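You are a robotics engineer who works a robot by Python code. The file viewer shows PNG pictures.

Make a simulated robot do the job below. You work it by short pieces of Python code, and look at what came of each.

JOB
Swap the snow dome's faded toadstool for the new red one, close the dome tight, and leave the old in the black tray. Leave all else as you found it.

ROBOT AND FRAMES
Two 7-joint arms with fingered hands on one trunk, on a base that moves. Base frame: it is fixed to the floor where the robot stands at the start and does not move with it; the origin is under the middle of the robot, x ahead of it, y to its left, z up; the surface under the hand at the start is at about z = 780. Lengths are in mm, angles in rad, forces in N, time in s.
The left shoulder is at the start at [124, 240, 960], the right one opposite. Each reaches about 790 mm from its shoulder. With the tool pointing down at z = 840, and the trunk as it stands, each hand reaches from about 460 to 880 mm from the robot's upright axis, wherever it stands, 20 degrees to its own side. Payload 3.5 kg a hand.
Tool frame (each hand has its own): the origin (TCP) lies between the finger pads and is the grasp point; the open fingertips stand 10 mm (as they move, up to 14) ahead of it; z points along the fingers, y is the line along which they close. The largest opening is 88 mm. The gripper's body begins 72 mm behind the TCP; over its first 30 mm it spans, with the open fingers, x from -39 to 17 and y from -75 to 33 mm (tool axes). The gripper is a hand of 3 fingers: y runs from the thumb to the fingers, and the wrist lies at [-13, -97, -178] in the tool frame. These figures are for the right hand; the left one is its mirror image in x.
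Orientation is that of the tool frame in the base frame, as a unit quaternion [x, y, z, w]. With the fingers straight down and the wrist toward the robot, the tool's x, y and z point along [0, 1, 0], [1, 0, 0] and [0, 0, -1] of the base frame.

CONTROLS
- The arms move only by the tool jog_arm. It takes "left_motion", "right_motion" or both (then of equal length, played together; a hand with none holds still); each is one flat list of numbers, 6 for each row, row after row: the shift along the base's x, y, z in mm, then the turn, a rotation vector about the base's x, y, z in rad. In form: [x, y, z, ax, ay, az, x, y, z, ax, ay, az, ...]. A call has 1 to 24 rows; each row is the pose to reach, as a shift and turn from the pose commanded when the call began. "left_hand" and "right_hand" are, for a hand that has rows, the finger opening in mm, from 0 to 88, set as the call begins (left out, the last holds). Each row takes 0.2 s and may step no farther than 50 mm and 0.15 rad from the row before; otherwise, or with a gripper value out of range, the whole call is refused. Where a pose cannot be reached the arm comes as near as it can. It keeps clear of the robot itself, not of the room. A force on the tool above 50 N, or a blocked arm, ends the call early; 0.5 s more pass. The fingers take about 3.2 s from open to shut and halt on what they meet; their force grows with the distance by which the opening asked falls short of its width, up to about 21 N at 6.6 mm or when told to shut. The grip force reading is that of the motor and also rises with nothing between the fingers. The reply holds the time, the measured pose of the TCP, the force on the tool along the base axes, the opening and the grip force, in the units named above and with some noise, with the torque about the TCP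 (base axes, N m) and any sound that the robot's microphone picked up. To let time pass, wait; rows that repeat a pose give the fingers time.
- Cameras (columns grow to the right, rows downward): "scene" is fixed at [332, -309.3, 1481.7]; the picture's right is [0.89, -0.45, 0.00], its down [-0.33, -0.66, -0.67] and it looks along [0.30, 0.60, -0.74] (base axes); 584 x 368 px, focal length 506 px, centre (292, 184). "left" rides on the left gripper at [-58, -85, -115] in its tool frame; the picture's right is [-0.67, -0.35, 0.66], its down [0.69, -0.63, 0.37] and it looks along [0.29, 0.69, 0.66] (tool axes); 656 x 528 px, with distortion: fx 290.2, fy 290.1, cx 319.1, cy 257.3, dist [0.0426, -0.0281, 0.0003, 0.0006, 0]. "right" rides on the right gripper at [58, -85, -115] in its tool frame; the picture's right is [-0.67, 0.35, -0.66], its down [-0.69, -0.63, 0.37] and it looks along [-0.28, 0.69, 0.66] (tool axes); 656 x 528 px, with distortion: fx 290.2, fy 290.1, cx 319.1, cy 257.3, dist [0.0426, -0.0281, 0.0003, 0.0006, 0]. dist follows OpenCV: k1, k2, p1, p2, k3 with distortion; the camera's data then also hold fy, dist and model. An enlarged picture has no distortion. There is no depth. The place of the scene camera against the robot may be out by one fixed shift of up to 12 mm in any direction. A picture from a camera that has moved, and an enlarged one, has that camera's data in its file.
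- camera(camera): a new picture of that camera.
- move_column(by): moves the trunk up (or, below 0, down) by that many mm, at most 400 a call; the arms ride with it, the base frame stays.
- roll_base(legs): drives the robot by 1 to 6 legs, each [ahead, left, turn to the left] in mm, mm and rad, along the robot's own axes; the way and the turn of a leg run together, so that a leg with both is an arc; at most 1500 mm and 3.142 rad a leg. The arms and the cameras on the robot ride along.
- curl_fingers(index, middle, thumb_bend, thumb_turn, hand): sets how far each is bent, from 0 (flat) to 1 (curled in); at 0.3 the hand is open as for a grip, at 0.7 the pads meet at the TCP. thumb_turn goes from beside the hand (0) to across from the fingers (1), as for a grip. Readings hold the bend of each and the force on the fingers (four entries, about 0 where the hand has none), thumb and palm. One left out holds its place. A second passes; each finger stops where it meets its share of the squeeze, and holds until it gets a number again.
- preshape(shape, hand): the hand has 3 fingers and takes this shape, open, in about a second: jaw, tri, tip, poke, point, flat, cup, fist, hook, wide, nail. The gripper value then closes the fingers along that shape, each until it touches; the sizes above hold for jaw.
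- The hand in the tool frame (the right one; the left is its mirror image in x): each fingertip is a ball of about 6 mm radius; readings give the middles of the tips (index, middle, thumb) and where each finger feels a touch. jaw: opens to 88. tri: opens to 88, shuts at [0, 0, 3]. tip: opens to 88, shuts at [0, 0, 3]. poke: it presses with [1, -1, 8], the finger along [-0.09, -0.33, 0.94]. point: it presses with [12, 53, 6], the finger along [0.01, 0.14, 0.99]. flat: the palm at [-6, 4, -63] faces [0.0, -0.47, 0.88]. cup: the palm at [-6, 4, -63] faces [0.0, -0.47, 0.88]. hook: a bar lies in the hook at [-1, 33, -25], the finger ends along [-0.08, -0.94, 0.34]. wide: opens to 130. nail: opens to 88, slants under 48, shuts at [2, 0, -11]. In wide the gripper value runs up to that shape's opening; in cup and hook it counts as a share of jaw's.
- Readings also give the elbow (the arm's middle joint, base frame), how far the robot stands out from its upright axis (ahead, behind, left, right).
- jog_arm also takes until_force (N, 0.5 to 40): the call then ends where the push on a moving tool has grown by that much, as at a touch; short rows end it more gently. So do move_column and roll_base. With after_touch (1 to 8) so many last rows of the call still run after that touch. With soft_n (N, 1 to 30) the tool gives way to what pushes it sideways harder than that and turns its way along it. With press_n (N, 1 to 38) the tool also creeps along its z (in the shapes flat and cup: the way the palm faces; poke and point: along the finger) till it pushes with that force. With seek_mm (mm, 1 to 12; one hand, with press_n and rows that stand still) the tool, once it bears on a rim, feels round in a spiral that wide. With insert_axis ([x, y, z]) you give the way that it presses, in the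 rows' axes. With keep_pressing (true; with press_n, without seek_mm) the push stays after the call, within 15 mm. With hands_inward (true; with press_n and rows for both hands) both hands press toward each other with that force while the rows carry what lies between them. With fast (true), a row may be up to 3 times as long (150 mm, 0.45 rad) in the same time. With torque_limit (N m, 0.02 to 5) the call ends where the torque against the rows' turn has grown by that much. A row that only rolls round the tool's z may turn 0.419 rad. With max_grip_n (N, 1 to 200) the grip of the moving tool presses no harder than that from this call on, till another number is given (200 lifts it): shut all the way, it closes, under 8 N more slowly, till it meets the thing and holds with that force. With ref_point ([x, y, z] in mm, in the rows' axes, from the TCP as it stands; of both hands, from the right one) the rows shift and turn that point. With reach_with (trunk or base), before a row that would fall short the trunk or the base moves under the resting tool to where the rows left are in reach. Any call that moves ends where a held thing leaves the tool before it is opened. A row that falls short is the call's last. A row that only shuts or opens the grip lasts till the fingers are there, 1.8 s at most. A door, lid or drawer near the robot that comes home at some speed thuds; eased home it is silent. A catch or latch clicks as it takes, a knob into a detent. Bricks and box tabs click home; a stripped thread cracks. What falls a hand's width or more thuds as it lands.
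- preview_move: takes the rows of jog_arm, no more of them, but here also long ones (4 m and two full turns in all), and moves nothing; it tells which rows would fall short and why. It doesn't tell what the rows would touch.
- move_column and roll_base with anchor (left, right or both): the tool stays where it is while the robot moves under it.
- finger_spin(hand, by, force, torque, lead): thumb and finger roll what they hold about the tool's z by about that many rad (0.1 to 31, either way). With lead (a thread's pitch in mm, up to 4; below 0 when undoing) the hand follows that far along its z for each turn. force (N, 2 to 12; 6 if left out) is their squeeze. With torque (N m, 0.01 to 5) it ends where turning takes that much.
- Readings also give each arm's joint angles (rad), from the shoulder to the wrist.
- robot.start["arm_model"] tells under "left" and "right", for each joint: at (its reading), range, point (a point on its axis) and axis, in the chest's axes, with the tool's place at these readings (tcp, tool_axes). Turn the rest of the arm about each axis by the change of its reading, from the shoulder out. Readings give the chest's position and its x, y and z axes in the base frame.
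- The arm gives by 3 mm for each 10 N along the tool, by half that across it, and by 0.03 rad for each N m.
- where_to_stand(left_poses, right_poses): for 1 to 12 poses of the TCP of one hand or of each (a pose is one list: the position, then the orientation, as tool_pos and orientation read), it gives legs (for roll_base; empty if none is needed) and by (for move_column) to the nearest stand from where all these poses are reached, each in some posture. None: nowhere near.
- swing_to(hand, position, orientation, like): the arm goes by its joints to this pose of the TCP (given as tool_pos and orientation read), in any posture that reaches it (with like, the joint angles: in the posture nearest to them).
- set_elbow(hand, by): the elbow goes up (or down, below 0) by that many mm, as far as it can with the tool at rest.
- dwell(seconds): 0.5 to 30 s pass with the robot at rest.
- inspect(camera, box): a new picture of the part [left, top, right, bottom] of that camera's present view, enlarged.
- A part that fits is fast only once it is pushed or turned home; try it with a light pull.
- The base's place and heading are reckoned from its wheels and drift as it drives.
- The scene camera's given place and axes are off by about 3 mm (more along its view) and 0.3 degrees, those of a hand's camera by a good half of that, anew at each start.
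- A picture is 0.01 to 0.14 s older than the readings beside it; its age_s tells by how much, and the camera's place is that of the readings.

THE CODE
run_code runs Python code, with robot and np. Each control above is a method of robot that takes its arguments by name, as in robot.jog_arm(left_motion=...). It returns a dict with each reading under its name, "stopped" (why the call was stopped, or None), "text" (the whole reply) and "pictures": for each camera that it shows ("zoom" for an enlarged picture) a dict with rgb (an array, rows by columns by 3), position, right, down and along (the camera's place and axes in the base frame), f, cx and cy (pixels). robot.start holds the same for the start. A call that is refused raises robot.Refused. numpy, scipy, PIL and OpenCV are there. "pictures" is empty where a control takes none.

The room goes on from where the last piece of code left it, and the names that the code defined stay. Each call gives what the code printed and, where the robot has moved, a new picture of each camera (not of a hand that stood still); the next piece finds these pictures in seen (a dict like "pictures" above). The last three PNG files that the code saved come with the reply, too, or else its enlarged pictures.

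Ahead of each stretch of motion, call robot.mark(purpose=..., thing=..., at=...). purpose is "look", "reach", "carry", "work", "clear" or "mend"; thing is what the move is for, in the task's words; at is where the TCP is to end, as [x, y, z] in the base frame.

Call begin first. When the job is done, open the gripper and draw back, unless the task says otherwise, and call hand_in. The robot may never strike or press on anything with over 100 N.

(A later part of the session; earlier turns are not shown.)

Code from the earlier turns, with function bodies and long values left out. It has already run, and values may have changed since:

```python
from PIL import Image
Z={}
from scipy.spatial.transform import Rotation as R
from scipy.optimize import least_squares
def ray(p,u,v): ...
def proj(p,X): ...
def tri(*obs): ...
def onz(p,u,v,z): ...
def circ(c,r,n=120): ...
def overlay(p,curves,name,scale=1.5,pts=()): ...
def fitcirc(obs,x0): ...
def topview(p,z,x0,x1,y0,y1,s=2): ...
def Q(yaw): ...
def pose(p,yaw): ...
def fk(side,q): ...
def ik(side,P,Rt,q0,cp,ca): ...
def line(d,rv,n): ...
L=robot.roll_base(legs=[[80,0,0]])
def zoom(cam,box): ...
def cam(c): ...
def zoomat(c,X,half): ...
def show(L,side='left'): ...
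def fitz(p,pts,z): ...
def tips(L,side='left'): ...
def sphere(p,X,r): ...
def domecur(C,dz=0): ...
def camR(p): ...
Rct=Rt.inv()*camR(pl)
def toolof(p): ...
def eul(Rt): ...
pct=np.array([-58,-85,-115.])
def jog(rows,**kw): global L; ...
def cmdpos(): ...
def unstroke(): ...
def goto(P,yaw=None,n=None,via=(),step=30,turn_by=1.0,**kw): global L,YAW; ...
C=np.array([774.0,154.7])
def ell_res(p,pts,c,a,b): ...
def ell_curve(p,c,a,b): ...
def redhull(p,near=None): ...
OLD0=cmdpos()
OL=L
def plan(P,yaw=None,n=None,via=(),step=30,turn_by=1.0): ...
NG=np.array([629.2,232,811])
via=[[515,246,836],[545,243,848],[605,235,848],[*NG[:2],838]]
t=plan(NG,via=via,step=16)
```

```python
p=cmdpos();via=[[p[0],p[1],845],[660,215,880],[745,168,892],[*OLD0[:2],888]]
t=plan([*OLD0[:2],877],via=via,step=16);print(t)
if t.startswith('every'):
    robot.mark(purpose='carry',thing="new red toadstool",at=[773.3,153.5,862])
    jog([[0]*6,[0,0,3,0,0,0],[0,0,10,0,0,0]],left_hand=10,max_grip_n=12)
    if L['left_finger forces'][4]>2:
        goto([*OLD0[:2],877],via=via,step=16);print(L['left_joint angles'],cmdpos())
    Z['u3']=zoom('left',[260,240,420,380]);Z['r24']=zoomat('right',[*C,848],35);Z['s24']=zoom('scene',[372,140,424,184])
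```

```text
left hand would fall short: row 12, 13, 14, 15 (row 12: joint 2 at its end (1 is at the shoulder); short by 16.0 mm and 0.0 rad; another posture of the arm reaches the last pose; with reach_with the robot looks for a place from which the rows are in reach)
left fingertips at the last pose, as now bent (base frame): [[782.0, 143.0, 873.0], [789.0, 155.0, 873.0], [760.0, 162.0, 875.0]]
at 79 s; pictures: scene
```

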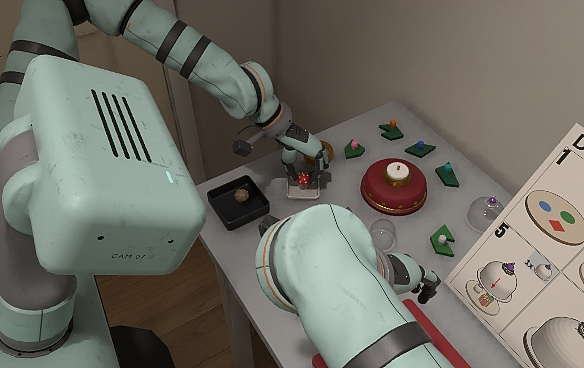

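```python
print(L['left_joint angles'],L['left_elbow'],OL['left_joint angles'],OL['left_elbow'])
cp=np.array(L['chest position']);ca=np.array(L['chest axes'])
def ik1(P,Rt,q0,q1):
    Pc=ca@(P-cp);Rc=ca@Rt.as_matrix()
    def f(q):
        p,r,_=fk('left',np.r_[q1,q]);return np.r_[p-Pc,200*R.from_matrix(r@Rc.T).as_rotvec()]
    s=least_squares(f,q0[1:]);q=np.r_[q1,s.x];return q,np.linalg.norm(s.fun),(fk('left',q)[2]@ca+cp)[3]
for P in ([629,231,850],[680,205,885]):
    q=np.array(L['left_joint angles'])
    for q1 in np.arange(-0.6,2.3,0.25):
        q,e,el=ik1(np.array(P,float),Q(-30),q,q1);print(P,q,round(e,1),el)
for st in (22,30,40):
    for yw in (-30,-15,0,-50):
        print(st,yw,plan([*OLD0[:2],877],yaw=yw,via=via,step=st)[:120])
```

```text
[-0.36, 2.372, 0.585, 2.03, 1.831, -0.485, 0.606] [344.8, 444.2, 1128.5] [1.773, 1.08, -1.075, 1.497, 1.784, -1.314, 0.696] [477.9, 400.9, 997.5]
[629, 231, 850] [-0.6   2.24  1.    1.99  1.9  -0.79  0.62] 0.0 [ 337.05  469.04 1096.74]
[629, 231, 850] [-0.35  2.31  0.7   2.    1.98 -0.65  0.55] 0.0 [ 334.9   453.74 1122.97]
[629, 231, 850] [-0.1   2.51  0.33  2.01  2.25 -0.4   0.27] 0.0 [ 332.62  411.09 1169.86]
[629, 231, 850] [ 0.15  2.73 -0.    2.14  3.12 -0.17 -0.6 ] 30.7 [ 302.01  360.32 1217.37]
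[629, 231, 850] [ 0.4   2.06 -0.    2.25  1.8  -0.59  0.57] 59.5 [ 267.7   502.3  1093.94]
[629, 231, 850] [ 0.65  1.42 -0.    2.22  1.71 -1.28  0.72] 48.5 [306.67 522.68 917.19]
[629, 231, 850] [ 0.9   1.03 -0.    2.14  1.8  -1.93  0.93] 15.7 [377.08 463.93 839.72]
[629, 231, 850] [ 1.15  0.62  0.12  1.99  2.46 -3.14  1.68] 28.9 [451.43 356.84 808.52]
[629, 231, 850] [ 1.4   1.57 -0.8   2.12  4.26 -5.04  3.27] 0.0 [ 359.3   502.65 1002.97]
[629, 231, 850] [ 1.65  1.63 -1.11  2.13  4.33 -5.17  3.33] 0.0 [ 354.86  500.01 1031.35]
[629, 231, 850] [ 1.9   1.65 -1.41  2.14  4.38 -5.26  3.37] 0.0 [ 352.15  495.98 1052.57]
[629, 231, 850] [ 2.15  1.65 -1.7   2.14  4.42 -5.35  3.4 ] 0.0 [ 350.17  490.82 1071.64]
[680, 205, 885] [-0.6   2.42  1.05  1.74  2.12 -0.83  0.5 ] 0.0 [ 372.84  429.37 1114.69]
[680, 205, 885] [-0.35  2.53  0.69  1.75  2.32 -0.64  0.32] 0.0 [ 366.16  402.66 1150.48]
[680, 205, 885] [-0.1   2.92  0.15  1.77  3.5  -0.43 -0.69] 0.0 [ 358.02  303.23 1209.03]
[680, 205, 885] [ 0.15  2.96  0.    2.02  3.74 -0.28 -0.97] 52.7 [ 304.1   293.51 1238.34]
[680, 205, 885] [ 0.4   2.38 -0.    2.19  2.1  -0.34  0.37] 97.7 [ 261.29  446.52 1171.22]
[680, 205, 885] [ 0.65  1.46 -0.    2.18  1.65 -1.07  0.65] 95.0 [304.12 524.99 929.2 ]
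[680, 205, 885] [ 0.9   1.03 -0.    2.09  1.66 -1.69  0.78] 61.3 [377.65 462.57 837.96]
[680, 205, 885] [ 1.15  0.77 -0.    1.94  1.8  -2.27  1.01] 15.0 [444.77 389.93 829.67]
[680, 205, 885] [ 1.4   0.57  0.04  1.68  2.36 -3.14  1.61] 40.3 [495.18 318.25 861.4 ]
[680, 205, 885] [ 1.65  1.4  -0.94  1.9   4.25 -4.93  3.19] 0.0 [ 409.5   470.55 1009.34]
[680, 205, 885] [ 1.9   1.46 -1.28  1.91  4.38 -5.1   3.26] 0.0 [ 400.98  468.69 1046.42]
[680, 205, 885] [ 2.15  1.48 -1.6   1.91  4.49 -5.25  3.3 ] 0.0 [ 394.66  462.43 1077.11]
22 -30 left hand would fall short: row 9, 10, 11 (row 9: joint 2 at its end (1 is at the shoulder); short by 20.0 mm and 0.0 ra
22 -15 left hand would fall short: row 9, 10, 11 (row 9: joint 2 at its end (1 is at the shoulder); short by 22.0 mm and 0.017 
22 0 left hand would fall short: row 8, 9, 10, 11 (row 8: joint 2 at its end (1 is at the shoulder); short by 8.0 mm and 0.01
22 -50 left hand would fall short: row 8, 9, 10, 11 (row 8: joint 2 at its end (1 is at the shoulder); short by 4.0 mm and 0.0 
30 -30 left hand would fall short: row 6, 7, 8 (row 6: joint 2 at its end (1 is at the shoulder); short by 6.0 mm and 0.0 rad; 
30 -15 left hand would fall short: row 6, 7, 8 (row 6: joint 2 at its end (1 is at the shoulder); short by 8.0 mm and 0.017 rad
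30 0 left hand would fall short: row 6, 7, 8 (row 6: joint 2 at its end (1 is at the shoulder); short by 14.0 mm and 0.035 ra
30 -50 left hand would fall short: row 6, 7, 8 (row 6: joint 2 at its end (1 is at the shoulder); short by 10.0 mm and 0.017 ra
40 -30 left hand would fall short: row 5, 6 (row 5: joint 2 at its end (1 is at the shoulder); short by 26.0 mm and 0.0 rad; an
40 -15 left hand would fall short: row 5, 6 (row 5: joint 2 at its end (1 is at the shoulder); short by 29.0 mm and 0.035 rad; 
40 0 left hand would fall short: row 5, 6 (row 5: joint 2 at its end (1 is at the shoulder); short by 34.0 mm and 0.07 rad; a
40 -50 left hand would fall short: row 5, 6 (row 5: joint 2 at its end (1 is at the shoulder); short by 31.0 mm and 0.052 rad;
at 79 s; pictures: scene
```

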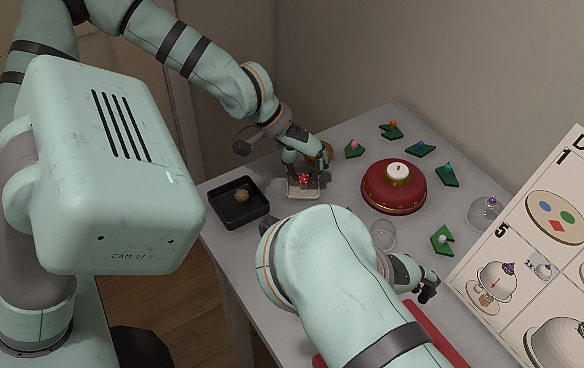

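```python
def wfk(q):
    p,r,pts=fk('left',q);return p@ca+cp,R.from_matrix(ca.T@r),pts@ca+cp
qa,e,_=ik('left',np.array([632,230,870.]),Q(-30),np.array(L['left_joint angles']),cp,ca);print(qa,e)
qb,e,_=ik('left',np.array([773,153,905.]),Q(-30),np.array(OL['left_joint angles']),cp,ca);print(qb,e)
for s in np.linspace(0,1,11):
    P,Rt,pts=wfk(qa+(qb-qa)*s);print(round(s,1),P,eul(Rt),pts[3])
def loop(P,Rt,q,sg,n=40,h=0.25):
    Pc=ca@(P-cp);Rc=ca@Rt.as_matrix()
    def f(q):
        p,r,_=fk('left',q);return np.r_[p-Pc,200*R.from_matrix(r@Rc.T).as_rotvec()]
    prev=None;out=[]
    for i in range(n*5):
        for _ in range(3):
            f0=f(q);J=np.array([(f(q+1e-5*e)-f0)/1e-5 for e in np.eye(7)]).T;q=q-np.linalg.pinv(J)@f0
        v=np.linalg.svd(J)[2][-1]
        if (prev is None and v[2]*sg<0) or (prev is not None and v@prev<0): v=-v
        prev=v
        if i%5==0: out.append(q.copy())
        q=q+v*h/5
    return out
for sg in (-1,1):
    for q in loop(np.array([629,231,830.]),Q(-30),np.array(L['left_joint angles']),sg,n=14,h=0.5): print(sg,q,wfk(q)[2][3])
```

```text
[-0.27  2.33  0.67  1.97  2.08 -0.69  0.5 ] 0.02348660319464254
[ 1.85  1.07 -1.06  1.43  1.87 -1.4   0.69] 0.007118559797928102
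0.0 [631.99 230.   870.  ] [-30.    -0.01   0.  ] [ 331.01  449.57 1131.81]
0.1 [651.02 296.27 904.64] [-21.42  -4.81  -0.5 ] [ 298.88  475.17 1120.8 ]
0.2 [659.55 351.3  923.32] [-14.34  -7.91  -2.49] [ 277.15  497.57 1097.29]
0.3 [665.7  389.32 924.94] [-9.38 -9.44 -5.72] [ 269.05  514.73 1065.61]
0.4 [675.62 406.04 913.5 ] [-6.84 -9.49 -9.65] [ 275.99  524.73 1031.08]
0.5 [691.76 399.65 896.06] [ -6.73  -8.14 -13.41] [297.3  525.99 999.32]
0.6 [712.74 371.45 880.07] [ -8.79  -5.64 -15.97] [330.31 517.5  975.48]
0.7 [734.73 325.8  871.16] [-12.68  -2.55 -16.35] [370.7  498.95 963.59]
0.8 [753.51 269.29 872.16] [-18.     0.18 -13.85] [413.08 470.8  966.02]
0.9 [766.38 209.42 883.59] [-24.13   1.38  -8.28] [451.7  434.26 983.22]
1.0 [772.98 153.01 905.  ] [-30.  -0.  -0.] [ 481.18  391.11 1013.74]
-1 [-0.34  2.36  0.61  2.01  1.92 -0.54  0.55] [ 341.35  444.53 1129.19]
-1 [-0.17  2.51  0.35  2.02  2.12 -0.34  0.35] [ 341.98  411.16 1163.28]
-1 [-0.11  2.62  0.23  2.03  2.45 -0.23  0.03] [ 343.32  385.23 1181.94]
-1 [-0.09  2.68  0.17  2.03  2.8  -0.19 -0.31] [ 344.47  368.82 1191.24]
-1 [-0.08  2.73  0.13  2.03  3.16 -0.17 -0.65] [ 345.53  355.87 1197.41]
-1 [-0.07  2.78  0.09  2.03  3.52 -0.18 -0.99] [ 346.72  342.82 1202.68]
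-1 [-0.07  2.85  0.05  2.03  3.9  -0.22 -1.31] [ 348.43  325.97 1208.19]
-1 [-0.07  2.95 -0.03  2.03  4.28 -0.32 -1.58] [ 351.73  297.34 1214.44]
-1 [-0.08  3.14 -0.15  2.03  4.63 -0.54 -1.72] [ 359.1   244.48 1216.42]
-1 [-0.14  3.38 -0.3   2.02  4.91 -0.83 -1.69] [ 370.53  178.87 1201.33]
-1 [-0.24  3.6  -0.47  2.02  5.14 -1.14 -1.59] [ 383.26  120.62 1167.48]
-1 [-0.38  3.8  -0.66  2.01  5.36 -1.43 -1.44] [ 395.18   77.55 1121.23]
-1 [-0.55  3.95 -0.88  2.    5.59 -1.7  -1.26] [ 404.92   51.25 1070.38]
-1 [-0.74  4.05 -1.1   1.99  5.82 -1.94 -1.07] [ 412.     39.5  1020.92]
1 [-0.34  2.36  0.61  2.01  1.92 -0.54  0.55] [ 341.35  444.53 1129.19]
1 [-0.61  2.26  0.95  2.    1.83 -0.71  0.64] [ 341.88  466.13 1096.3 ]
1 [-0.93  2.21  1.31  1.99  1.78 -0.84  0.68] [ 342.72  477.86 1070.41]
1 [-1.25  2.21  1.67  1.99  1.74 -0.95  0.71] [ 343.67  485.11 1047.08]
1 [-1.57  2.23  2.03  1.99  1.71 -1.07  0.73] [ 344.92  489.85 1021.6 ]
1 [-1.87  2.31  2.39  2.    1.68 -1.22  0.75] [346.91 491.34 987.67]
1 [-2.11  2.46  2.72  2.02  1.66 -1.45  0.77] [350.88 483.62 936.78]
1 [-2.23  2.7   2.99  2.03  1.66 -1.77  0.8 ] [358.6  454.91 872.38]
1 [-2.25  2.98  3.19  2.03  1.68 -2.13  0.84] [369.87 402.55 815.39]
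1 [-2.21  3.25  3.36  2.03  1.71 -2.5   0.89] [382.65 335.82 779.78]
1 [-2.15  3.47  3.5   2.02  1.82 -2.89  1.01] [393.42 274.67 768.4 ]
1 [-2.12  3.52  3.54  2.02  2.07 -3.21  1.27] [395.96 259.5  768.22]
1 [-2.15  3.45  3.49  2.02  2.38 -3.44  1.58] [392.5  280.1  768.72]
1 [-2.19  3.34  3.41  2.02  2.69 -3.65  1.88] [386.86 312.54 773.38]
at 79 s; pictures: none, as the robot has not moved
```

```python
robot.mark(purpose='carry',thing="new red toadstool",at=[773.3,153.5,862])
jog([[0]*6,[0,0,3,0,0,0],[0,0,12,0,0,0],[0,0,28,0,0,0],[1,0,50,0,0,0],[3,-4,73,0,0,0],[6,-10,93,0,0,0]],left_hand=10,max_grip_n=12)
if L['left_finger forces'][4]>2:
    qb,e,_=ik('left',np.array([773.3,153.5,920.]),Q(-30),np.array(OL['left_joint angles']),cp,ca)
    L=robot.swing_to(hand='left',position=[773.3,153.5,920.],orientation=[float(a) for a in Q(-30).as_quat()],like=[float(a) for a in qb]);show(L);print(L['left_joint angles'],L['chest position'],L['right_tool_pos'])
    if L['stopped'] is None and L['left_finger forces'][4]>2:
        goto([773.3,153.5,878],step=11);print(cmdpos())
Z['u3']=zoom('left',[260,240,420,380]);Z['r24']=zoomat('right',[*C,848],35);Z['s24']=zoom('scene',[372,140,424,184])
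```

```text
t 81.1 stop None pos [633.6, 220.9, 905.2] yaw,ty,tx [-30.1    0.1   -0.06] F [0.1, 0.2, -0.2] T [-0.02, -0.04, 0.01] w 16.9 gf 8.0 [5.3, 2.2, 0.0, 0.0, 6.9, 0.0] tips [[-5.4, 13.0, 2.9], [10.3, 12.2, 3.0], [0.5, -16.2, 2.1]]
    {'left_touch': [[-3.9, 9.6, 4.2], [6.9, 8.6, 4.8], [1.4, -12.2, 3.2]], "left joints allow a turn about the tool's z of": [1.047, -1.222]}
Traceback (most recent call last):
  File "code39", line 6, in <module>
    L=robot.swing_to(hand='left',position=[773.3,153.5,920.],orientation=[float(a) for a in Q(-30).as_quat()],like=[float(a) for a in qb]);show(L);print(L['left_joint angles'],L['chest position'],L['right_tool_pos'])
Refused: it found no way there; nothing moved
at 81 s; pictures: scene, left
```

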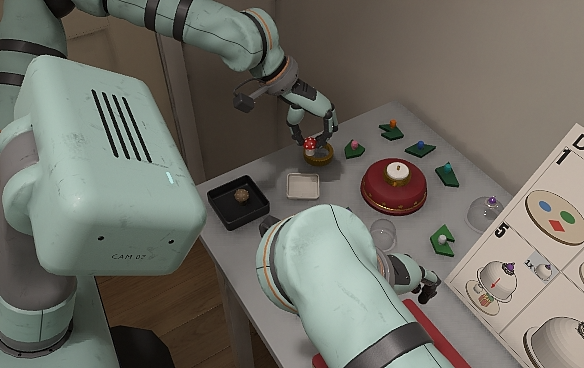

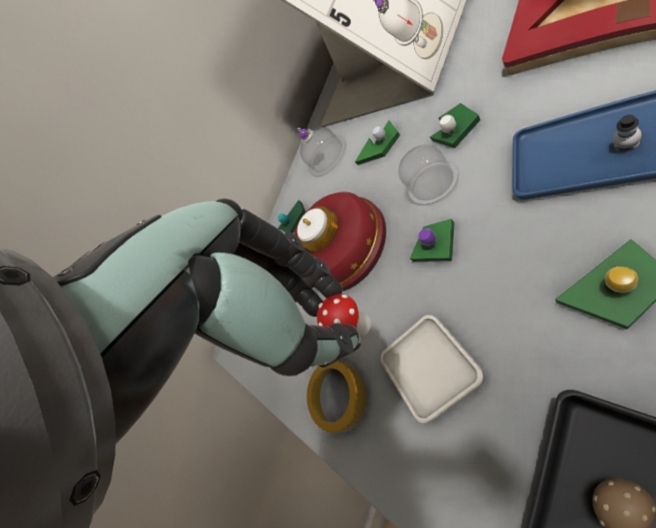

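```python
qa=np.array(L['left_joint angles']);print(qa)
def dev(qa,qb):
    Ps=np.array([wfk(qa+(qb-qa)*s)[0] for s in np.linspace(0,1,21)]);a,b=Ps[0],Ps[-1];u=(b-a)/np.linalg.norm(b-a)
    t=np.clip((Ps-a)@u,0,np.linalg.norm(b-a));return round(np.linalg.norm(Ps-a-t[:,None]*u,axis=1).max()),round(Ps[:,2].min()),round(Ps[:,2].max())
for yw in (-30,):
    qb,e,_=ik('left',np.array([773.3,153.5,920.]),Q(yw),np.array(OL['left_joint angles']),cp,ca)
    for sg in (1,-1):
        for q in loop(np.array([773.3,153.5,920.]),Q(yw),qb,sg,n=5,h=0.35): print(yw,q,dev(qa,q))
p=cmdpos()
def test(vs):
    pts=np.array([[*p,-30],*vs,[773.3,153.5,905,-30]],float);rows=[]
    for a,b in zip(pts[:-1],pts[1:]):
        n=int(max(np.ceil(np.linalg.norm(b[:3]-a[:3])/30),np.ceil(abs(b[3]-a[3])/7.5)))
        for i in range(1,n+1):
            q=a+(b-a)*i/n;rows.append([*(q[:3]-p),0,0,np.radians(q[3]+30)])
    if len(rows)>24: return 'long',rows
    return robot.preview_move(left_motion=[float(a) for r in rows for a in r])['text'][:90],rows
for v in ([],[[640,280,905,-30]],[[630,330,905,-30]],[[640,270,905,-70]],[[630,330,905,-70]],[[590,280,890,-30]],[[560,280,870,-30]],[[640,380,905,-45]],[[640,230,1000,-30]],[[600,300,1000,-30]],[[590,330,870,-45]]):
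    print(v,test(v)[0])
```

```text
[-0.18  2.34  0.69  1.94  2.21 -0.8   0.5 ]
-30 [ 1.88  1.07 -1.06  1.41  1.9  -1.43  0.69] (189, 892, 960)
-30 [ 1.75  0.99 -0.81  1.4   1.83 -1.61  0.73] (197, 893, 963)
-30 [ 1.65  0.88 -0.58  1.4   1.75 -1.8   0.77] (205, 891, 967)
-30 [ 1.57  0.74 -0.35  1.39  1.67 -2.    0.8 ] (216, 888, 972)
-30 [ 1.54  0.59 -0.14  1.39  1.58 -2.2   0.81] (229, 884, 978)
-30 [ 1.88  1.07 -1.06  1.41  1.9  -1.43  0.69] (189, 892, 960)
-30 [ 2.03  1.11 -1.31  1.41  1.98 -1.27  0.63] (184, 889, 956)
-30 [ 2.18  1.13 -1.57  1.41  2.07 -1.13  0.57] (178, 883, 953)
-30 [ 2.34  1.11 -1.82  1.41  2.18 -0.99  0.48] (172, 875, 949)
-30 [ 2.47  1.07 -2.05  1.41  2.31 -0.86  0.38] (165, 863, 944)
[] left hand would fall short: row 5, 6 (row 5: joint 2 at its end (1 is at the shoulder); sh
[[640, 280, 905, -30]] left hand would fall short: row 8, 9 (row 8: joint 2 at its end (1 is at the shoulder); sh
[[630, 330, 905, -30]] left hand would fall short: row 11, 12 (row 11: joint 2 at its end (1 is at the shoulder);
[[640, 270, 905, -70]] left hand would fall short: row 11, 12 (row 11: joint 2 at its end (1 is at the shoulder);
[[630, 330, 905, -70]] left hand would fall short: row 13, 14 (row 13: joint 2 at its end (1 is at the shoulder);
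[[590, 280, 890, -30]] left hand would fall short: row 10, 11 (row 10: joint 2 at its end (1 is at the shoulder);
[[560, 280, 870, -30]] every row is in reach
left fingertips at the last pose, as now bent (base frame): [[782.0,
[[640, 380, 905, -45]] left hand would fall short: row 14, 15 (row 14: joint 2 at its end (1 is at the shoulder);
[[640, 230, 1000, -30]] left hand would fall short: row 9, 10, 11 (row 9: joint 2 at its end (1 is at the shoulder
[[600, 300, 1000, -30]] left hand would fall short: row 13, 14 (row 13: joint 2 at its end (1 is at the shoulder);
[[590, 330, 870, -45]] left hand would fall short: row 13, 14 (row 13: joint 2 at its end (1 is at the shoulder);
at 81 s; pictures: scene
```

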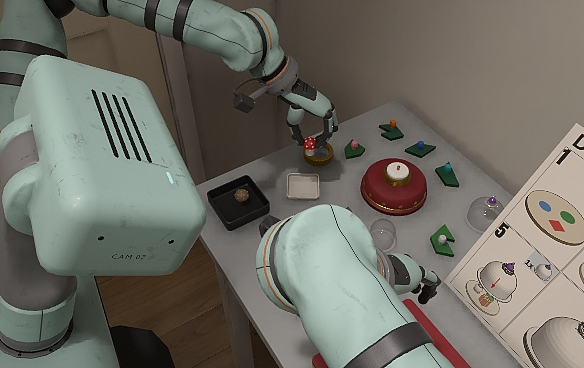

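```python
for v in ([[560,280,870,-30]],[[560,240,870,-30]],[[550,240,885,-30]],[[570,250,860,-30]],[[545,255,880,-30]],[[560,225,895,-10]],[[540,225,905,-30]]):
    t,rows=test(v)
    ex=rows+[[*(np.array([774,154.5,834])-p),0,0,np.radians(y+30)] for y in (-30,20,70,20,-30,-80)]
    print(v,len(rows),t[:40],'|',robot.preview_move(left_motion=[float(a) for r in ex for a in r])['text'][:80].split('\n')[0])
```

```text
[[560, 280, 870, -30]] 13 every row is in reach
left fingertips at | every row is in reach
[[560, 240, 870, -30]] 11 left hand would fall short: row 10, 11 ( | left hand would fall short: row 10, 11, 12, 13, 14, 15, 16, 17 (row 10: joint 2 
[[550, 240, 885, -30]] 12 left hand would fall short: row 11, 12 ( | left hand would fall short: row 11, 12, 13, 14, 15, 16, 17, 18 (row 11: joint 2 
[[570, 250, 860, -30]] 11 left hand would fall short: row 10, 11 ( | left hand would fall short: row 10, 11, 12, 13, 14, 15, 16, 17 (row 10: joint 2 
[[545, 255, 880, -30]] 13 left hand would fall short: row 12, 13 ( | left hand would fall short: row 12, 13, 14, 15, 16, 17, 18, 19 (row 12: joint 2 
[[560, 225, 895, -10]] 11 left hand would fall short: row 10, 11 ( | left hand would fall short: row 10, 11, 12, 13, 14, 15, 16, 17 (row 10: joint 2 
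[[540, 225, 905, -30]] 13 left hand would fall short: row 12, 13 ( | left hand would fall short: row 12, 13, 14, 15, 16, 17, 18, 19 (row 12: joint 2
at 81 s; pictures: scene
```

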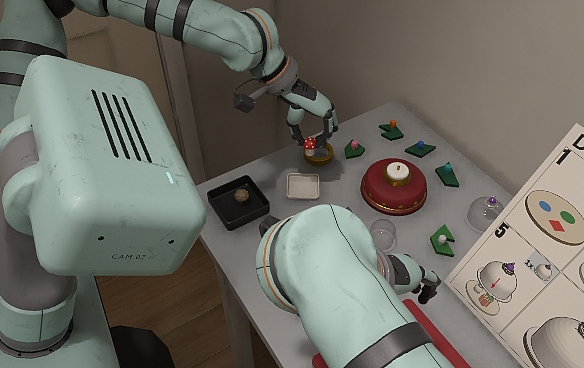

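```python
for x in (540,555,570):
    for y in (270,285,300):
        print(x,y,[(z,test([[x,y,z,-30]])[0].startswith('every')) for z in (855,870,885)])
```

```text
540 270 [(855, False), (870, False), (885, False)]
540 285 [(855, False), (870, True), (885, True)]
540 300 [(855, True), (870, True), (885, True)]
555 270 [(855, False), (870, False), (885, False)]
555 285 [(855, False), (870, True), (885, True)]
555 300 [(855, True), (870, True), (885, True)]
570 270 [(855, False), (870, False), (885, False)]
570 285 [(855, False), (870, True), (885, False)]
570 300 [(855, True), (870, True), (885, True)]
at 81 s; pictures: scene
```

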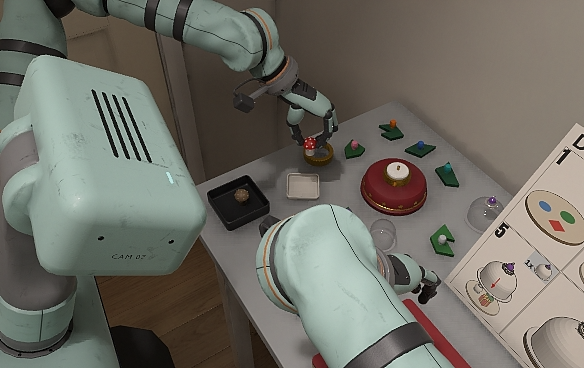

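```python
t,rows=test([[558,302,880,-30]])
rows+=[[*(np.array([773.3,153.5,z])-p),0,0,0] for z in (892,883,879)]
t=robot.preview_move(left_motion=[float(a) for r in rows for a in r])['text'];print(t)
if t.startswith('every'):
    robot.mark(purpose='carry',thing="new red toadstool",at=[773.3,153.5,879])
    jog(rows);print(L['left_joint angles'],L['chest position'],cmdpos())
    Z['u3']=zoom('left',[260,240,420,380]);Z['r24']=zoomat('right',[*C,848],35);Z['s24']=zoom('scene',[372,140,424,184])
```

```text
every row is in reach
left fingertips at the last pose, as now bent (base frame): [[782.0, 143.0, 876.0], [789.0, 156.0, 876.0], [759.0, 162.0, 877.0]]
t 82.9 stop stopped in row 5 (left hand): the held thing left the tool; the commanded pose is now the measured one pos [569.1, 292.1, 883.0] yaw,ty,tx [-30.1    0.26  -0.02] F [0.3, 0.1, 0.3] T [0.01, -0.01, 0.03] w 9.1 gf 0.1 [0.0, 0.0, 0.0, 0.0, 0.0, 0.1] tips [[-4.8, 10.4, 3.8], [8.7, 9.9, 3.7], [-0.7, -10.2, 1.5]]
    {"left joints allow a turn about the tool's z of": [1.222, -1.92], 'heard': 'thud', 'stopped in row 5 (left hand)': 'the held thing left the tool; the commanded pose is now the measured one'}
[0.394, 1.738, 0.305, 2.192, 2.056, -1.299, 0.649] [167.1, -0.2, 973.4] [569.01 293.66 882.02]
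at 83 s; pictures: scene, left, 369_zoom.png, 371_zoom.png, 372_zoom.png
```

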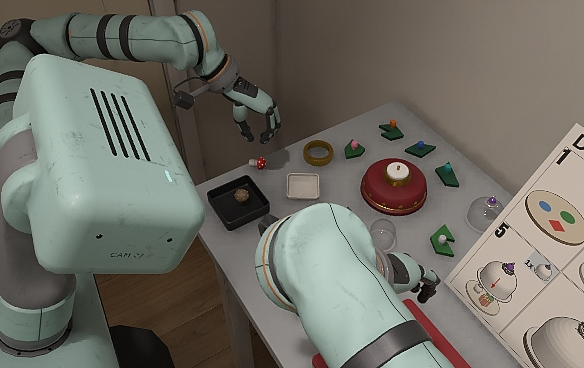

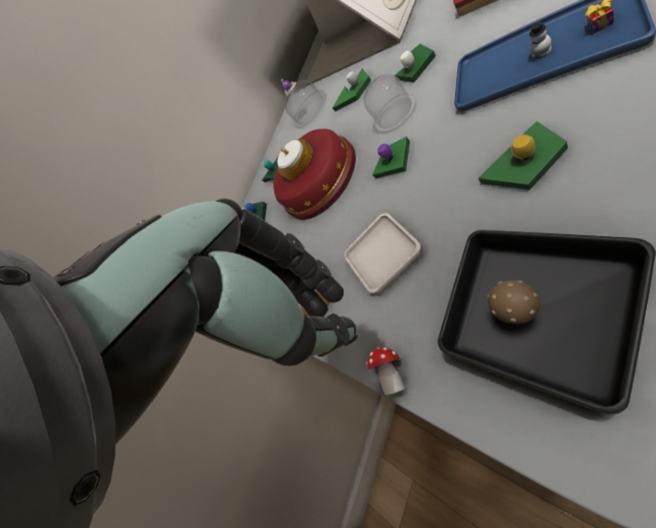

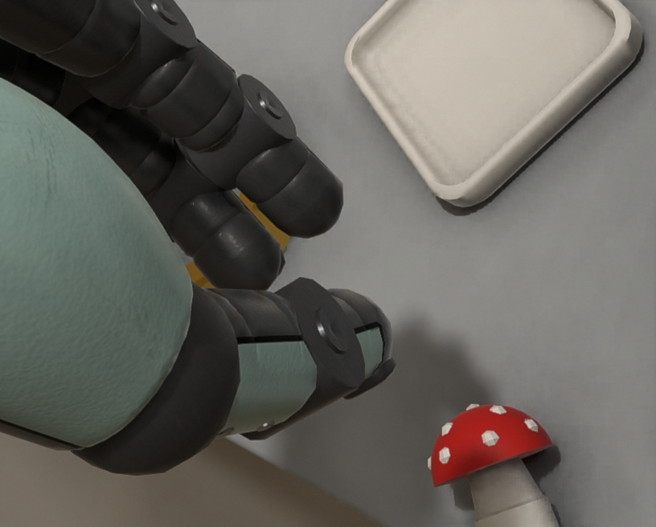

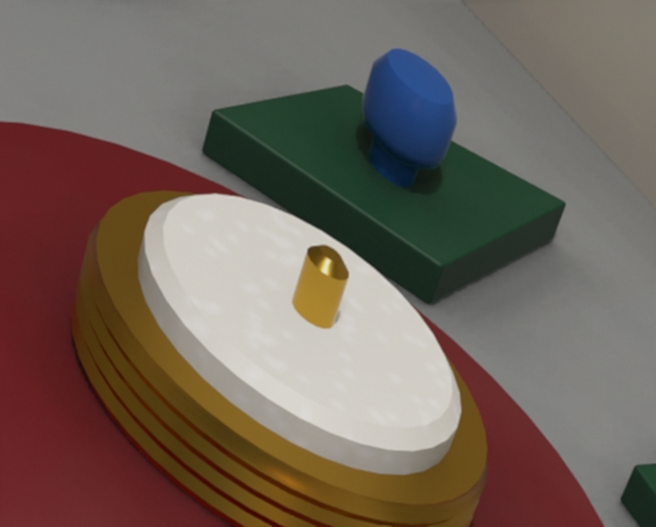

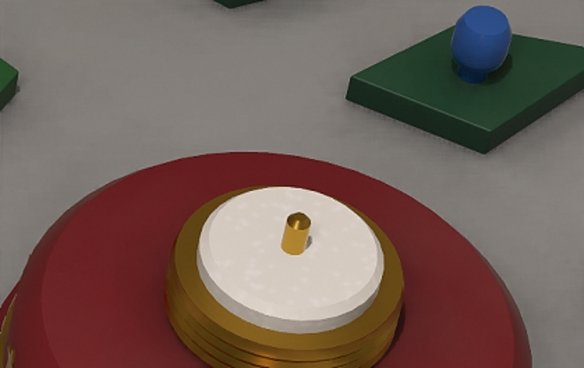

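```python
Z['d1']=zoom('left',[335,330,440,414]);Z['d2']=zoom('scene',[225,140,295,186]);Z['d3']=zoom('left',[290,280,520,465])
print(toolof(Z['d1'])[0])
```

```text
[569.59 293.89 883.08]
at 83 s; pictures: 374_zoom.png, 375_zoom.png, 376_zoom.png
```

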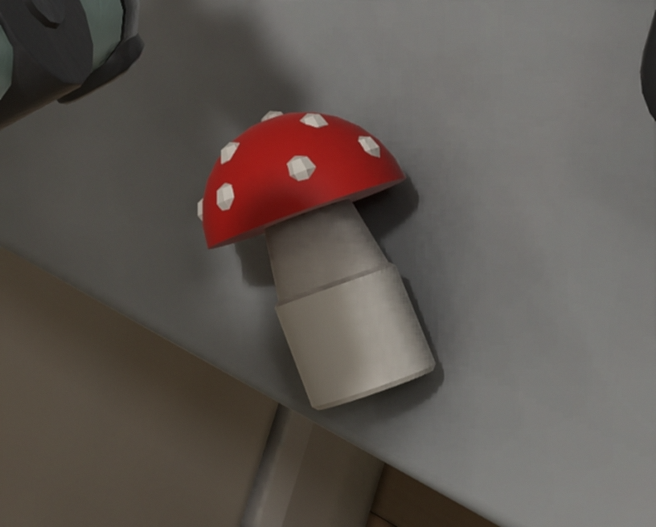

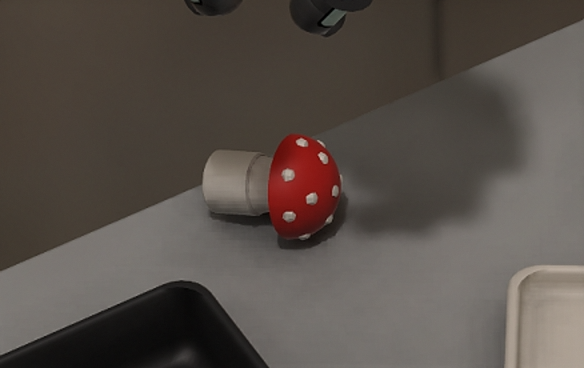

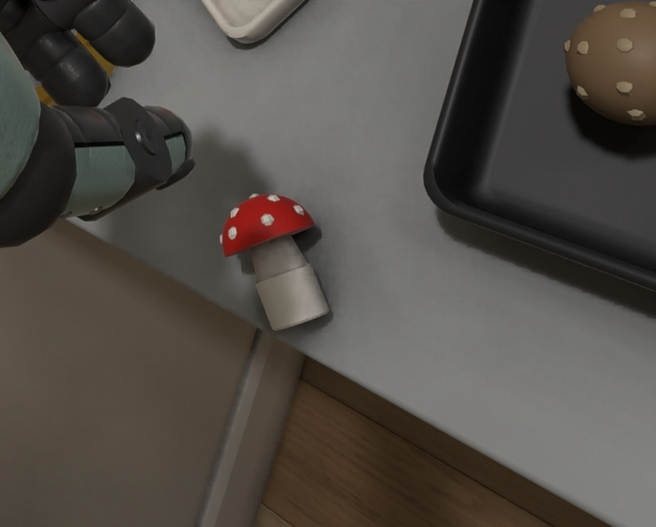

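```python
def axis_of(az,el): return np.array([np.cos(el)*np.cos(az),np.cos(el)*np.sin(az),np.sin(el)])
def circ3(c,a,r,n=200):
    u=np.cross(a,[0.01,0.02,1]) if abs(a[2])<0.9 else np.cross(a,[1,0,0]);u/=np.linalg.norm(u);v=np.cross(a,u);t=np.linspace(0,2*np.pi,n)[:,None]
    return c+r*(u*np.cos(t)+v*np.sin(t))
def sil(p,c,a,r):
    n=np.cross(a,c-p['position']);n/=np.linalg.norm(n);return proj(p,np.array([c+r*n,c-r*n]))
pairs=[[(314,409),(435,370)],[(275,307),(394,264)],[(208,248),(406,179)]]
def res(x,zt):
    el=x[3];a=axis_of(x[2],el);B=np.array([x[0],x[1],zt+x[4]*np.cos(el)]);o=[]
    for pr,s_,r_ in zip(pairs,(0,x[5],x[6]),(x[4],x[4],x[7])):
        uv=sil(Z['d1'],B+a*s_,a,r_);uv=uv[np.argsort(uv[:,0])];o+=list((uv-np.array(pr)).ravel())
    o.append(300*(el-np.arctan2(x[7]-x[4],x[6])));return o
for zt in (779.5,780.5,781.5):
    s=least_squares(res,[575,330,-0.5,0.2,7.5,12,20,12],args=(zt,));print(zt,s.x,np.degrees(s.x[2:4]),np.std(s.fun))
s=least_squares(res,[575,330,-0.5,0.2,7.5,12,20,12],args=(780.5,));x=s.x
A=axis_of(x[2],x[3]);B=np.array([x[0],x[1],780.5+x[4]*np.cos(x[3])]);RF,SF,SC,RC=x[4:]
def toad(B,A): return [circ3(B,A,RF),circ3(B+A*SF,A,RF),circ3(B+A*SC,A,RC),np.array([B,B+A*(SC+11)])]
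print(B,A)
overlay(Z['d1'],toad(B,A),'o1.png')
sc=dict(Z['d2']);sc['position']=sc['position']-np.array([1.2,3.6,0]);overlay(sc,toad(B,A),'o2.png')
print('edge',onz(Z['d1'],0,243,780.5),onz(Z['d1'],500,526,780.5),'tray corner',onz(Z['d3'],428,195,803))
```

```text
779.5 [569.53 330.92  -0.81   0.25   7.4   11.72  20.14  12.56] [-46.57  14.38] 0.6157142810831759
780.5 [569.07 330.71  -0.81   0.25   7.36  11.67  20.05  12.5 ] [-46.57  14.38] 0.6157142810929955
781.5 [568.61 330.51  -0.81   0.25   7.33  11.62  19.96  12.45] [-46.57  14.38] 0.6157142811118097
[569.07 330.71 787.63] [ 0.67 -0.7   0.25]
edge [631.14 343.99 780.5 ] [553.38 337.19 780.5 ] tray corner [545.41 288.52 803.  ]
at 83 s; pictures: o1.png, o2.png
```

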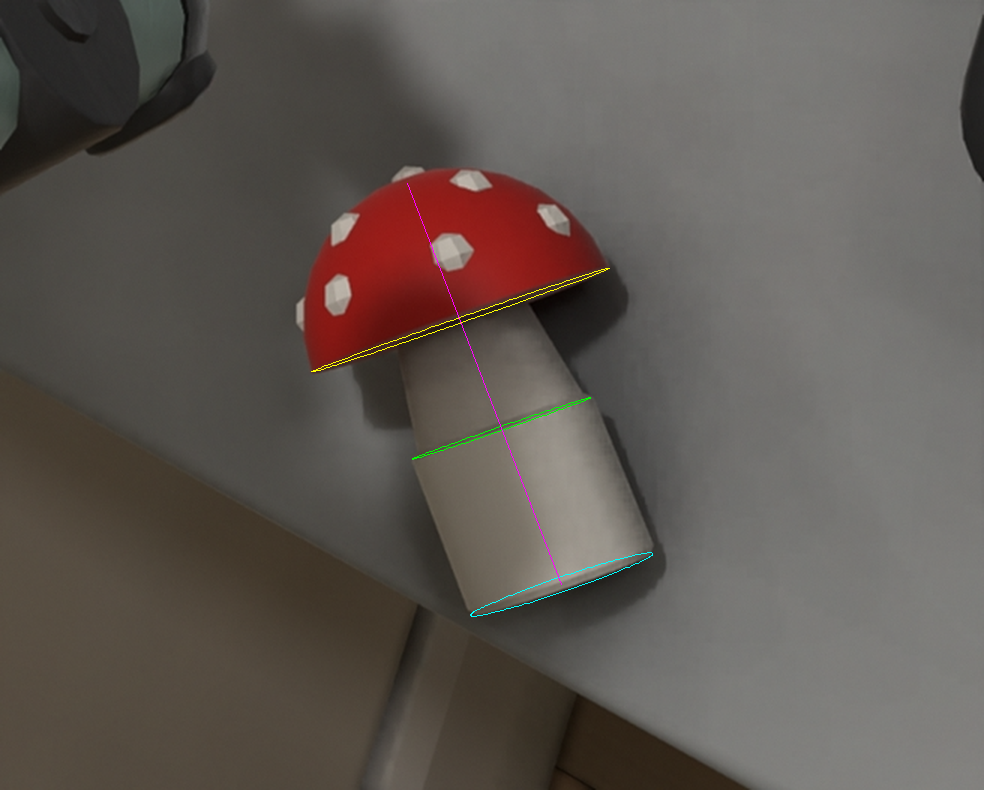

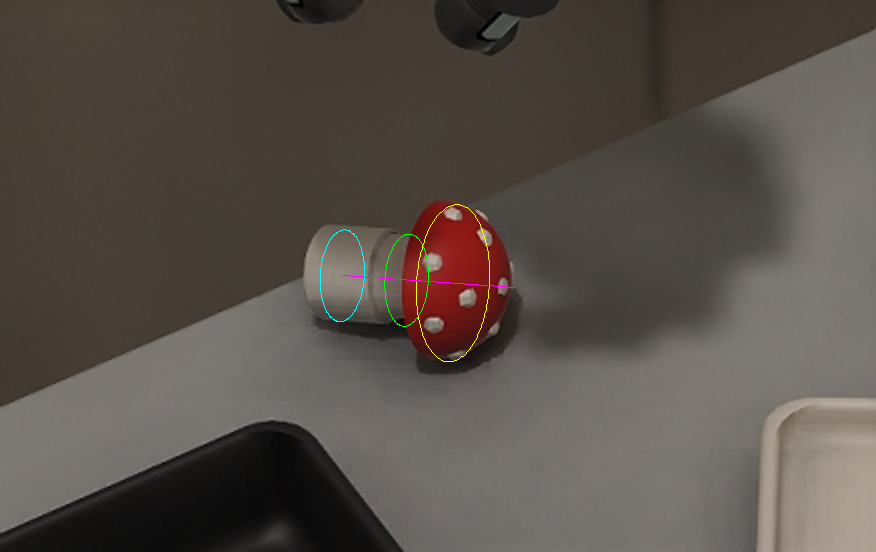

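```python
from scipy.spatial.transform import Slerp
RCMD=Q(-30.05)*R.from_rotvec([0,0,0]);RCMD=R.from_quat(L['left_orientation'])
def QT(yaw,tilt): return Q(yaw)*R.from_rotvec([0,np.radians(tilt),0])
def mkrows(wps,step=25,astep=0.12):
    p=cmdpos();cur=(p,RCMD);rows=[]
    for w in wps:
        P,Rw=np.array(w[0],float),w[1];st=w[2] if len(w)>2 else step
        n=int(max(1,np.ceil(np.linalg.norm(P-cur[0])/st),np.ceil((Rw*cur[1].inv()).magnitude()/astep)))
        sl=Slerp([0,1],R.concatenate([cur[1],Rw]))
        for i in range(1,n+1): rows.append([*(cur[0]+(P-cur[0])*i/n-p),*(sl(i/n)*RCMD.inv()).as_rotvec()])
        cur=(P,Rw)
    return rows
def prev(rows): return robot.preview_move(left_motion=[float(a) for r in rows for a in r])['text'].split('\n')[0]
def run(rows,**kw):
    global RCMD
    jog(rows,**kw)
    RCMD=R.from_rotvec(rows[-1][3:])*RCMD if (L['stopped'] is None or np.linalg.norm(rows[-1][3:])<1e-3) else R.from_quat(L['left_orientation'])
    print('    q',L['left_joint angles'],'cmd',cmdpos())
RP=QT(43.4,20);print('axis in tool',RP.inv().apply(A),'tool z',RP.apply([0,0,1]))
G=B+7.5*A;TG=G-RP.apply([0,0,3]);print(G,TG)
RFIN=lambda yaw: QT(yaw,20-(90-14.4))
print(RFIN(0).apply(RP.inv().apply(A)))
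pre=TG-RP.apply([0,0,35])
print(prev(mkrows([(pre,RP),(TG,RP)])))
for yw in (-20,0,20,43):
    rows=mkrows([(pre,RP,60),(TG,RP,60),(TG+[0,0,40],RP,60),([620,270,860],QT((43+yw)/2,-15),40),([774,155,880],RFIN(yw),40),([774,155,845],RFIN(yw),40)],astep=0.3)
    print(yw,len(rows),prev(rows))
q=np.array(L['left_joint angles'])
for P,Rw in ((pre,QT(0,10)),(pre,RP),(TG,RP)):
    q,e,pts=ik('left',P,Rw,q,cp,ca);print(q,e,pts[3],pts[5])
```

```text
axis in tool [-0.83  0.   -0.56] tool z [-0.23  0.25 -0.94]
[574.06 325.43 789.49] [574.77 324.69 792.31]
[ 0. -0.  1.]
every row is in reach
-20 16 every row is in reach
0 16 every row is in reach
20 16 every row is in reach
43 16 every row is in reach
[-0.04  2.17  0.38  2.29  1.49 -1.1   1.5 ] 0.07095271386992248 [ 295.1   481.7  1113.29] [ 486.12  297.71 1002.66]
[-0.42  2.57  0.73  2.05  2.02 -1.71  2.32] 0.09818141833625119 [ 378.82  394.44 1145.16] [546.17 214.01 996.76]
[-0.49  2.56  0.71  2.08  1.91 -1.66  2.37] 0.005054723871375036 [ 386.38  398.49 1133.1 ] [538.01 222.59 963.84]
at 83 s; pictures: scene
```

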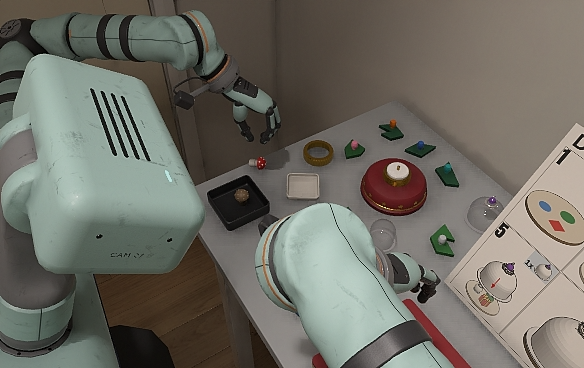

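```python
robot.mark(purpose='mend',thing="new red toadstool (pick it up again)",at=[float(a) for a in TG])
L=robot.preshape(shape='tip',hand='left');show(L);print(L['left_bend'])
pre=TG-RP.apply([0,0,24])
rows=mkrows([(TG-RP.apply([0,0,45]),RP),(pre,RP,11)]);t=prev(rows);print(t)
if t.startswith('every'):
    run(rows,left_hand=32)
    Z['e1']=zoom('left',[260,230,460,390]);Z['e2']=zoom('scene',[220,125,300,186])
```

```text
t 84.2 stop None pos [569.4, 293.4, 882.5] yaw,ty,tx [-30.1    0.2   -0.11] F [-0.2, 0.3, -1.0] T [-0.01, 0.01, -0.02] w 81.6 gf 0.1 [0.0, 0.0, 0.0, 0.1, 0.0, 0.0] tips [[0.5, 48.4, 1.3], [7.2, -2.9, -38.7], [0.5, -47.6, 1.9]]
[0.31, 0.92, 0.35, 0.98]
every row is in reach
t 87.9 stop None pos [581.0, 318.9, 814.1] yaw,ty,tx [41.43 13.6  14.89] F [0.3, 0.1, -0.1] T [-0.01, 0.02, -0.03] w 31.5 gf 0.1 [0.1, 0.0, 0.0, 0.0, 0.1, 0.0] tips [[-0.1, 21.8, 2.9], [7.0, -2.5, -38.9], [0.0, -22.7, 2.6]]
    {"left joints allow a turn about the tool's z of": [2.269, -0.349]}
    q [-0.497, 2.519, 0.801, 2.072, 1.984, -1.777, 2.372] cmd [580.91 318.98 814.64]
at 88 s; pictures: scene, left, 407_zoom.png, 408_zoom.png
```

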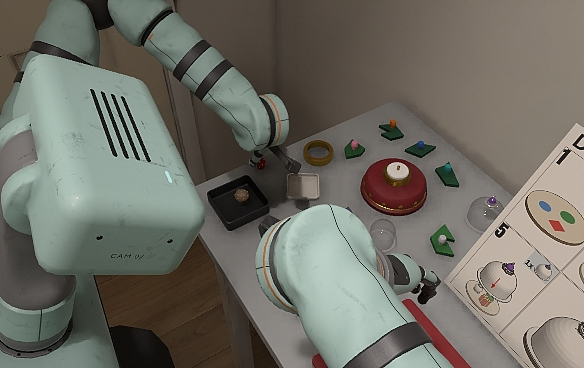

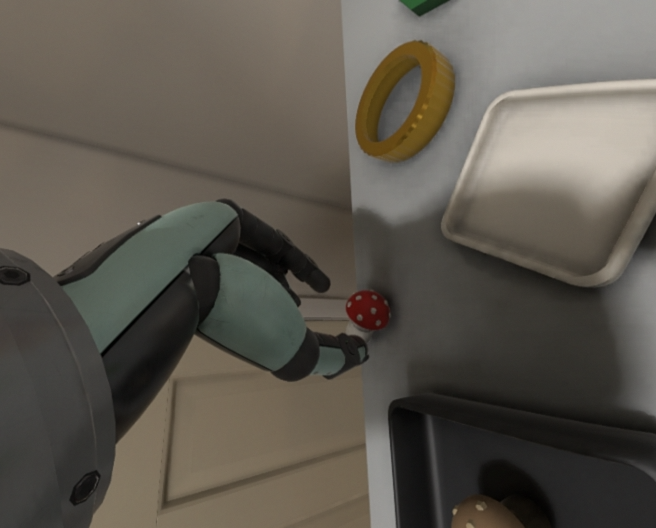

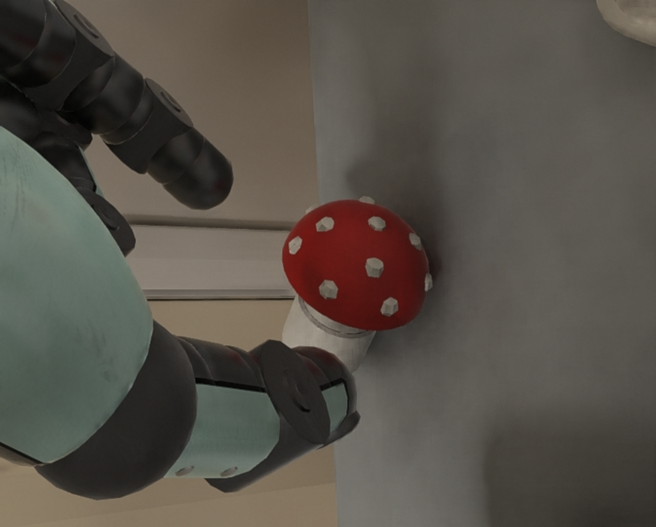

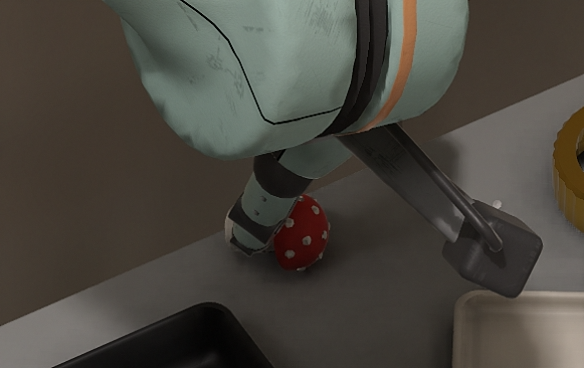

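```python
from scipy.spatial import ConvexHull
def cap_pts(B,A,h=11.5,rc=None):
    rc=rc or RC
    return np.vstack([circ3(B+A*(SC+h*np.sin(t)),A,rc*np.cos(t),72) for t in np.linspace(0,np.pi/2-0.02,22)])
def hull_res(p,h,pts):
    H=ConvexHull(proj(p,pts));return (h@H.equations[:,:2].T+H.equations[:,2]).max(1)*np.linalg.norm(pts.mean(0)-p['position'])/p['f']
def hull_curve(p,pts):
    H=ConvexHull(proj(p,pts));return pts[np.r_[H.vertices,H.vertices[0]]]
hd=redhull(Z['d1']);s=least_squares(lambda x:hull_res(Z['d1'],hd,cap_pts(B,A,x[0])),[11.5]);HC=s.x[0];print('cap height',HC,np.std(s.fun))
he=redhull(Z['e1'])
s=least_squares(lambda x:hull_res(Z['e1'],he,cap_pts(B+x,A,HC)),[0.1,0.1,0.1]);print('e1 free',s.x,np.std(s.fun),'tool',RP.inv().apply(s.x));dB=s.x
for dz in (-1,0,1):
    s=least_squares(lambda x:hull_res(Z['e1'],he,cap_pts(B+[x[0],x[1],dz],A,HC,x[2])),[0.1,0.1,12.5]);print('e1 dz',dz,s.x,np.std(s.fun))
hs=redhull(Z['d2']);s=least_squares(lambda x:hull_res(Z['d2'],hs,cap_pts(B+[x[0],x[1],0],A,HC,x[2])),[0.1,0.1,12.5]);print('scene',s.x,np.std(s.fun))
up=np.array([0,0,1.])
for k in ('s22','u1','n1','n2','l2_new'):
    h=redhull(Z[k]);s=least_squares(lambda x:hull_res(Z[k],h,cap_pts(np.array([x[0],x[1],785]),up,HC,x[2])),[629,233,12.5]);print(k,s.x,np.std(s.fun))
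P,Rt=toolof(Z['e1']);print(P,(Rt*RP.inv()).as_rotvec(degrees=True),'grasp pt in tool',Rt.inv().apply(B+dB+7.5*A-P))
overlay(Z['e1'],toad(B+dB,A)+[hull_curve(Z['e1'],cap_pts(B+dB,A,HC))]+[sphere(Z['e1'],P+Rt.apply(t),6) for t in ([0,21.8,2.9],[0,-22.7,2.6])],'o1.png')
```

```text
cap height 11.291978304719995 0.1655938175121479
e1 free [-1.78  4.46 -3.77] 0.19705956747243542 tool [2.9  1.78 5.07]
e1 dz -1 [-1.78  1.39 12.14] 0.18938089856058452
e1 dz 0 [-1.78  0.29 12.02] 0.18832170508391702
e1 dz 1 [-1.79 -0.82 11.89] 0.18815663818590508
scene [-0.58  5.89 12.12] 0.16179646242183837
s22 [630.06 236.96  12.48] 0.08544039406993661
u1 [629.5  233.81  12.26] 0.1282938380595149
n1 [629.56 234.34  12.27] 0.05582791771900554
n2 [629.32 232.16  12.22] 0.04973807543722869
l2_new [629.6  234.36  12.27] 0.05377010414960621
[580.24 318.56 814.7 ] [-0.08  0.04 -0.01] grasp pt in tool [ 2.99  2.05 31.91]
at 88 s; pictures: o1.png
```

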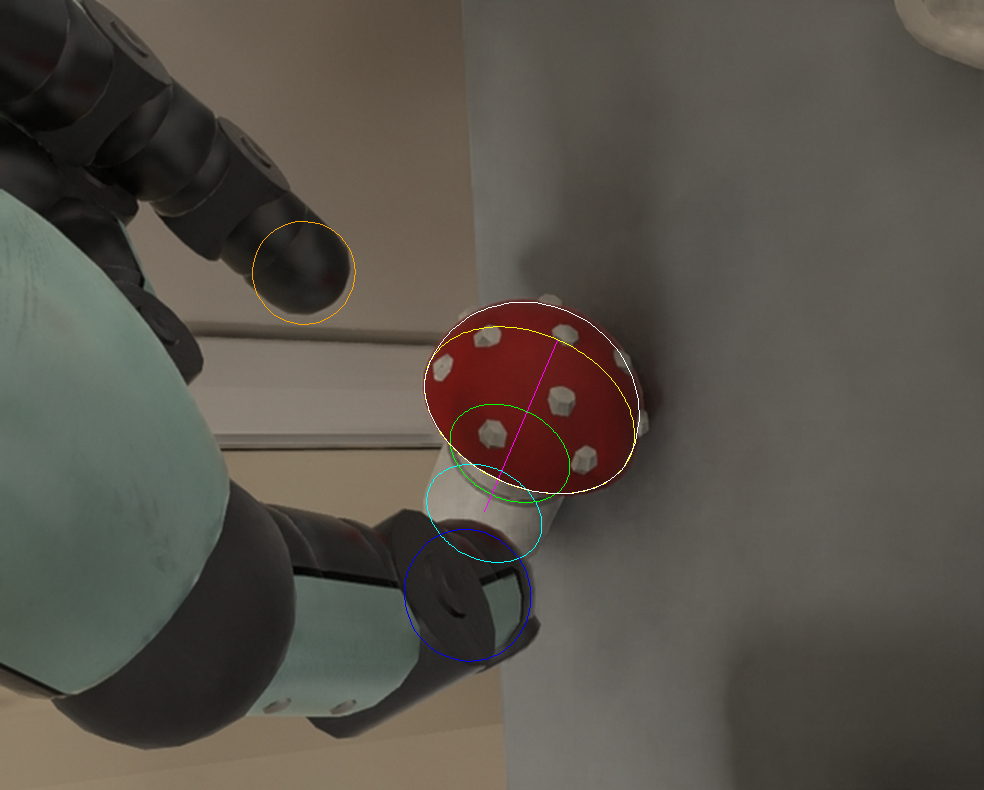

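```python
B=B+np.array([-1.5,0.8,0]);G=B+7.0*A;TG=G-RP.apply([0,-0.4,2.8])+[0,0,-0.2]
run(mkrows([(TG,RP,6)]),until_force=2.5)
Z['e3']=zoom('left',[260,230,460,390]);Z['e4']=zoom('scene',[220,125,300,186])
P,Rt=toolof(Z['e3']);print(P,TG)
overlay(Z['e3'],toad(B,A)+[hull_curve(Z['e3'],cap_pts(B,A,HC))],'o1.png');Image.fromarray(Z['e4']['rgb']).save('o2.png')
```

```text
t 89.4 stop None pos [571.8, 325.5, 791.5] yaw,ty,tx [41.43 13.6  14.89] F [-1.0, -0.1, 0.2] T [0.02, -0.01, 0.02] w 31.5 gf 0.0 [0.0, 0.1, 0.1, 0.1, 0.0, 0.1] tips [[-0.1, 21.8, 2.9], [7.0, -2.5, -38.9], [0.0, -22.7, 2.6]]
    {"left joints allow a turn about the tool's z of": [2.443, -0.349]}
    q [-0.651, 2.459, 0.909, 2.105, 1.913, -1.84, 2.438] cmd [573.24 325.98 791.75]
[573.03 325.78 792.48] [573.18 326.17 791.8 ]
at 89 s; pictures: scene, left, o1.png, o2.png
```

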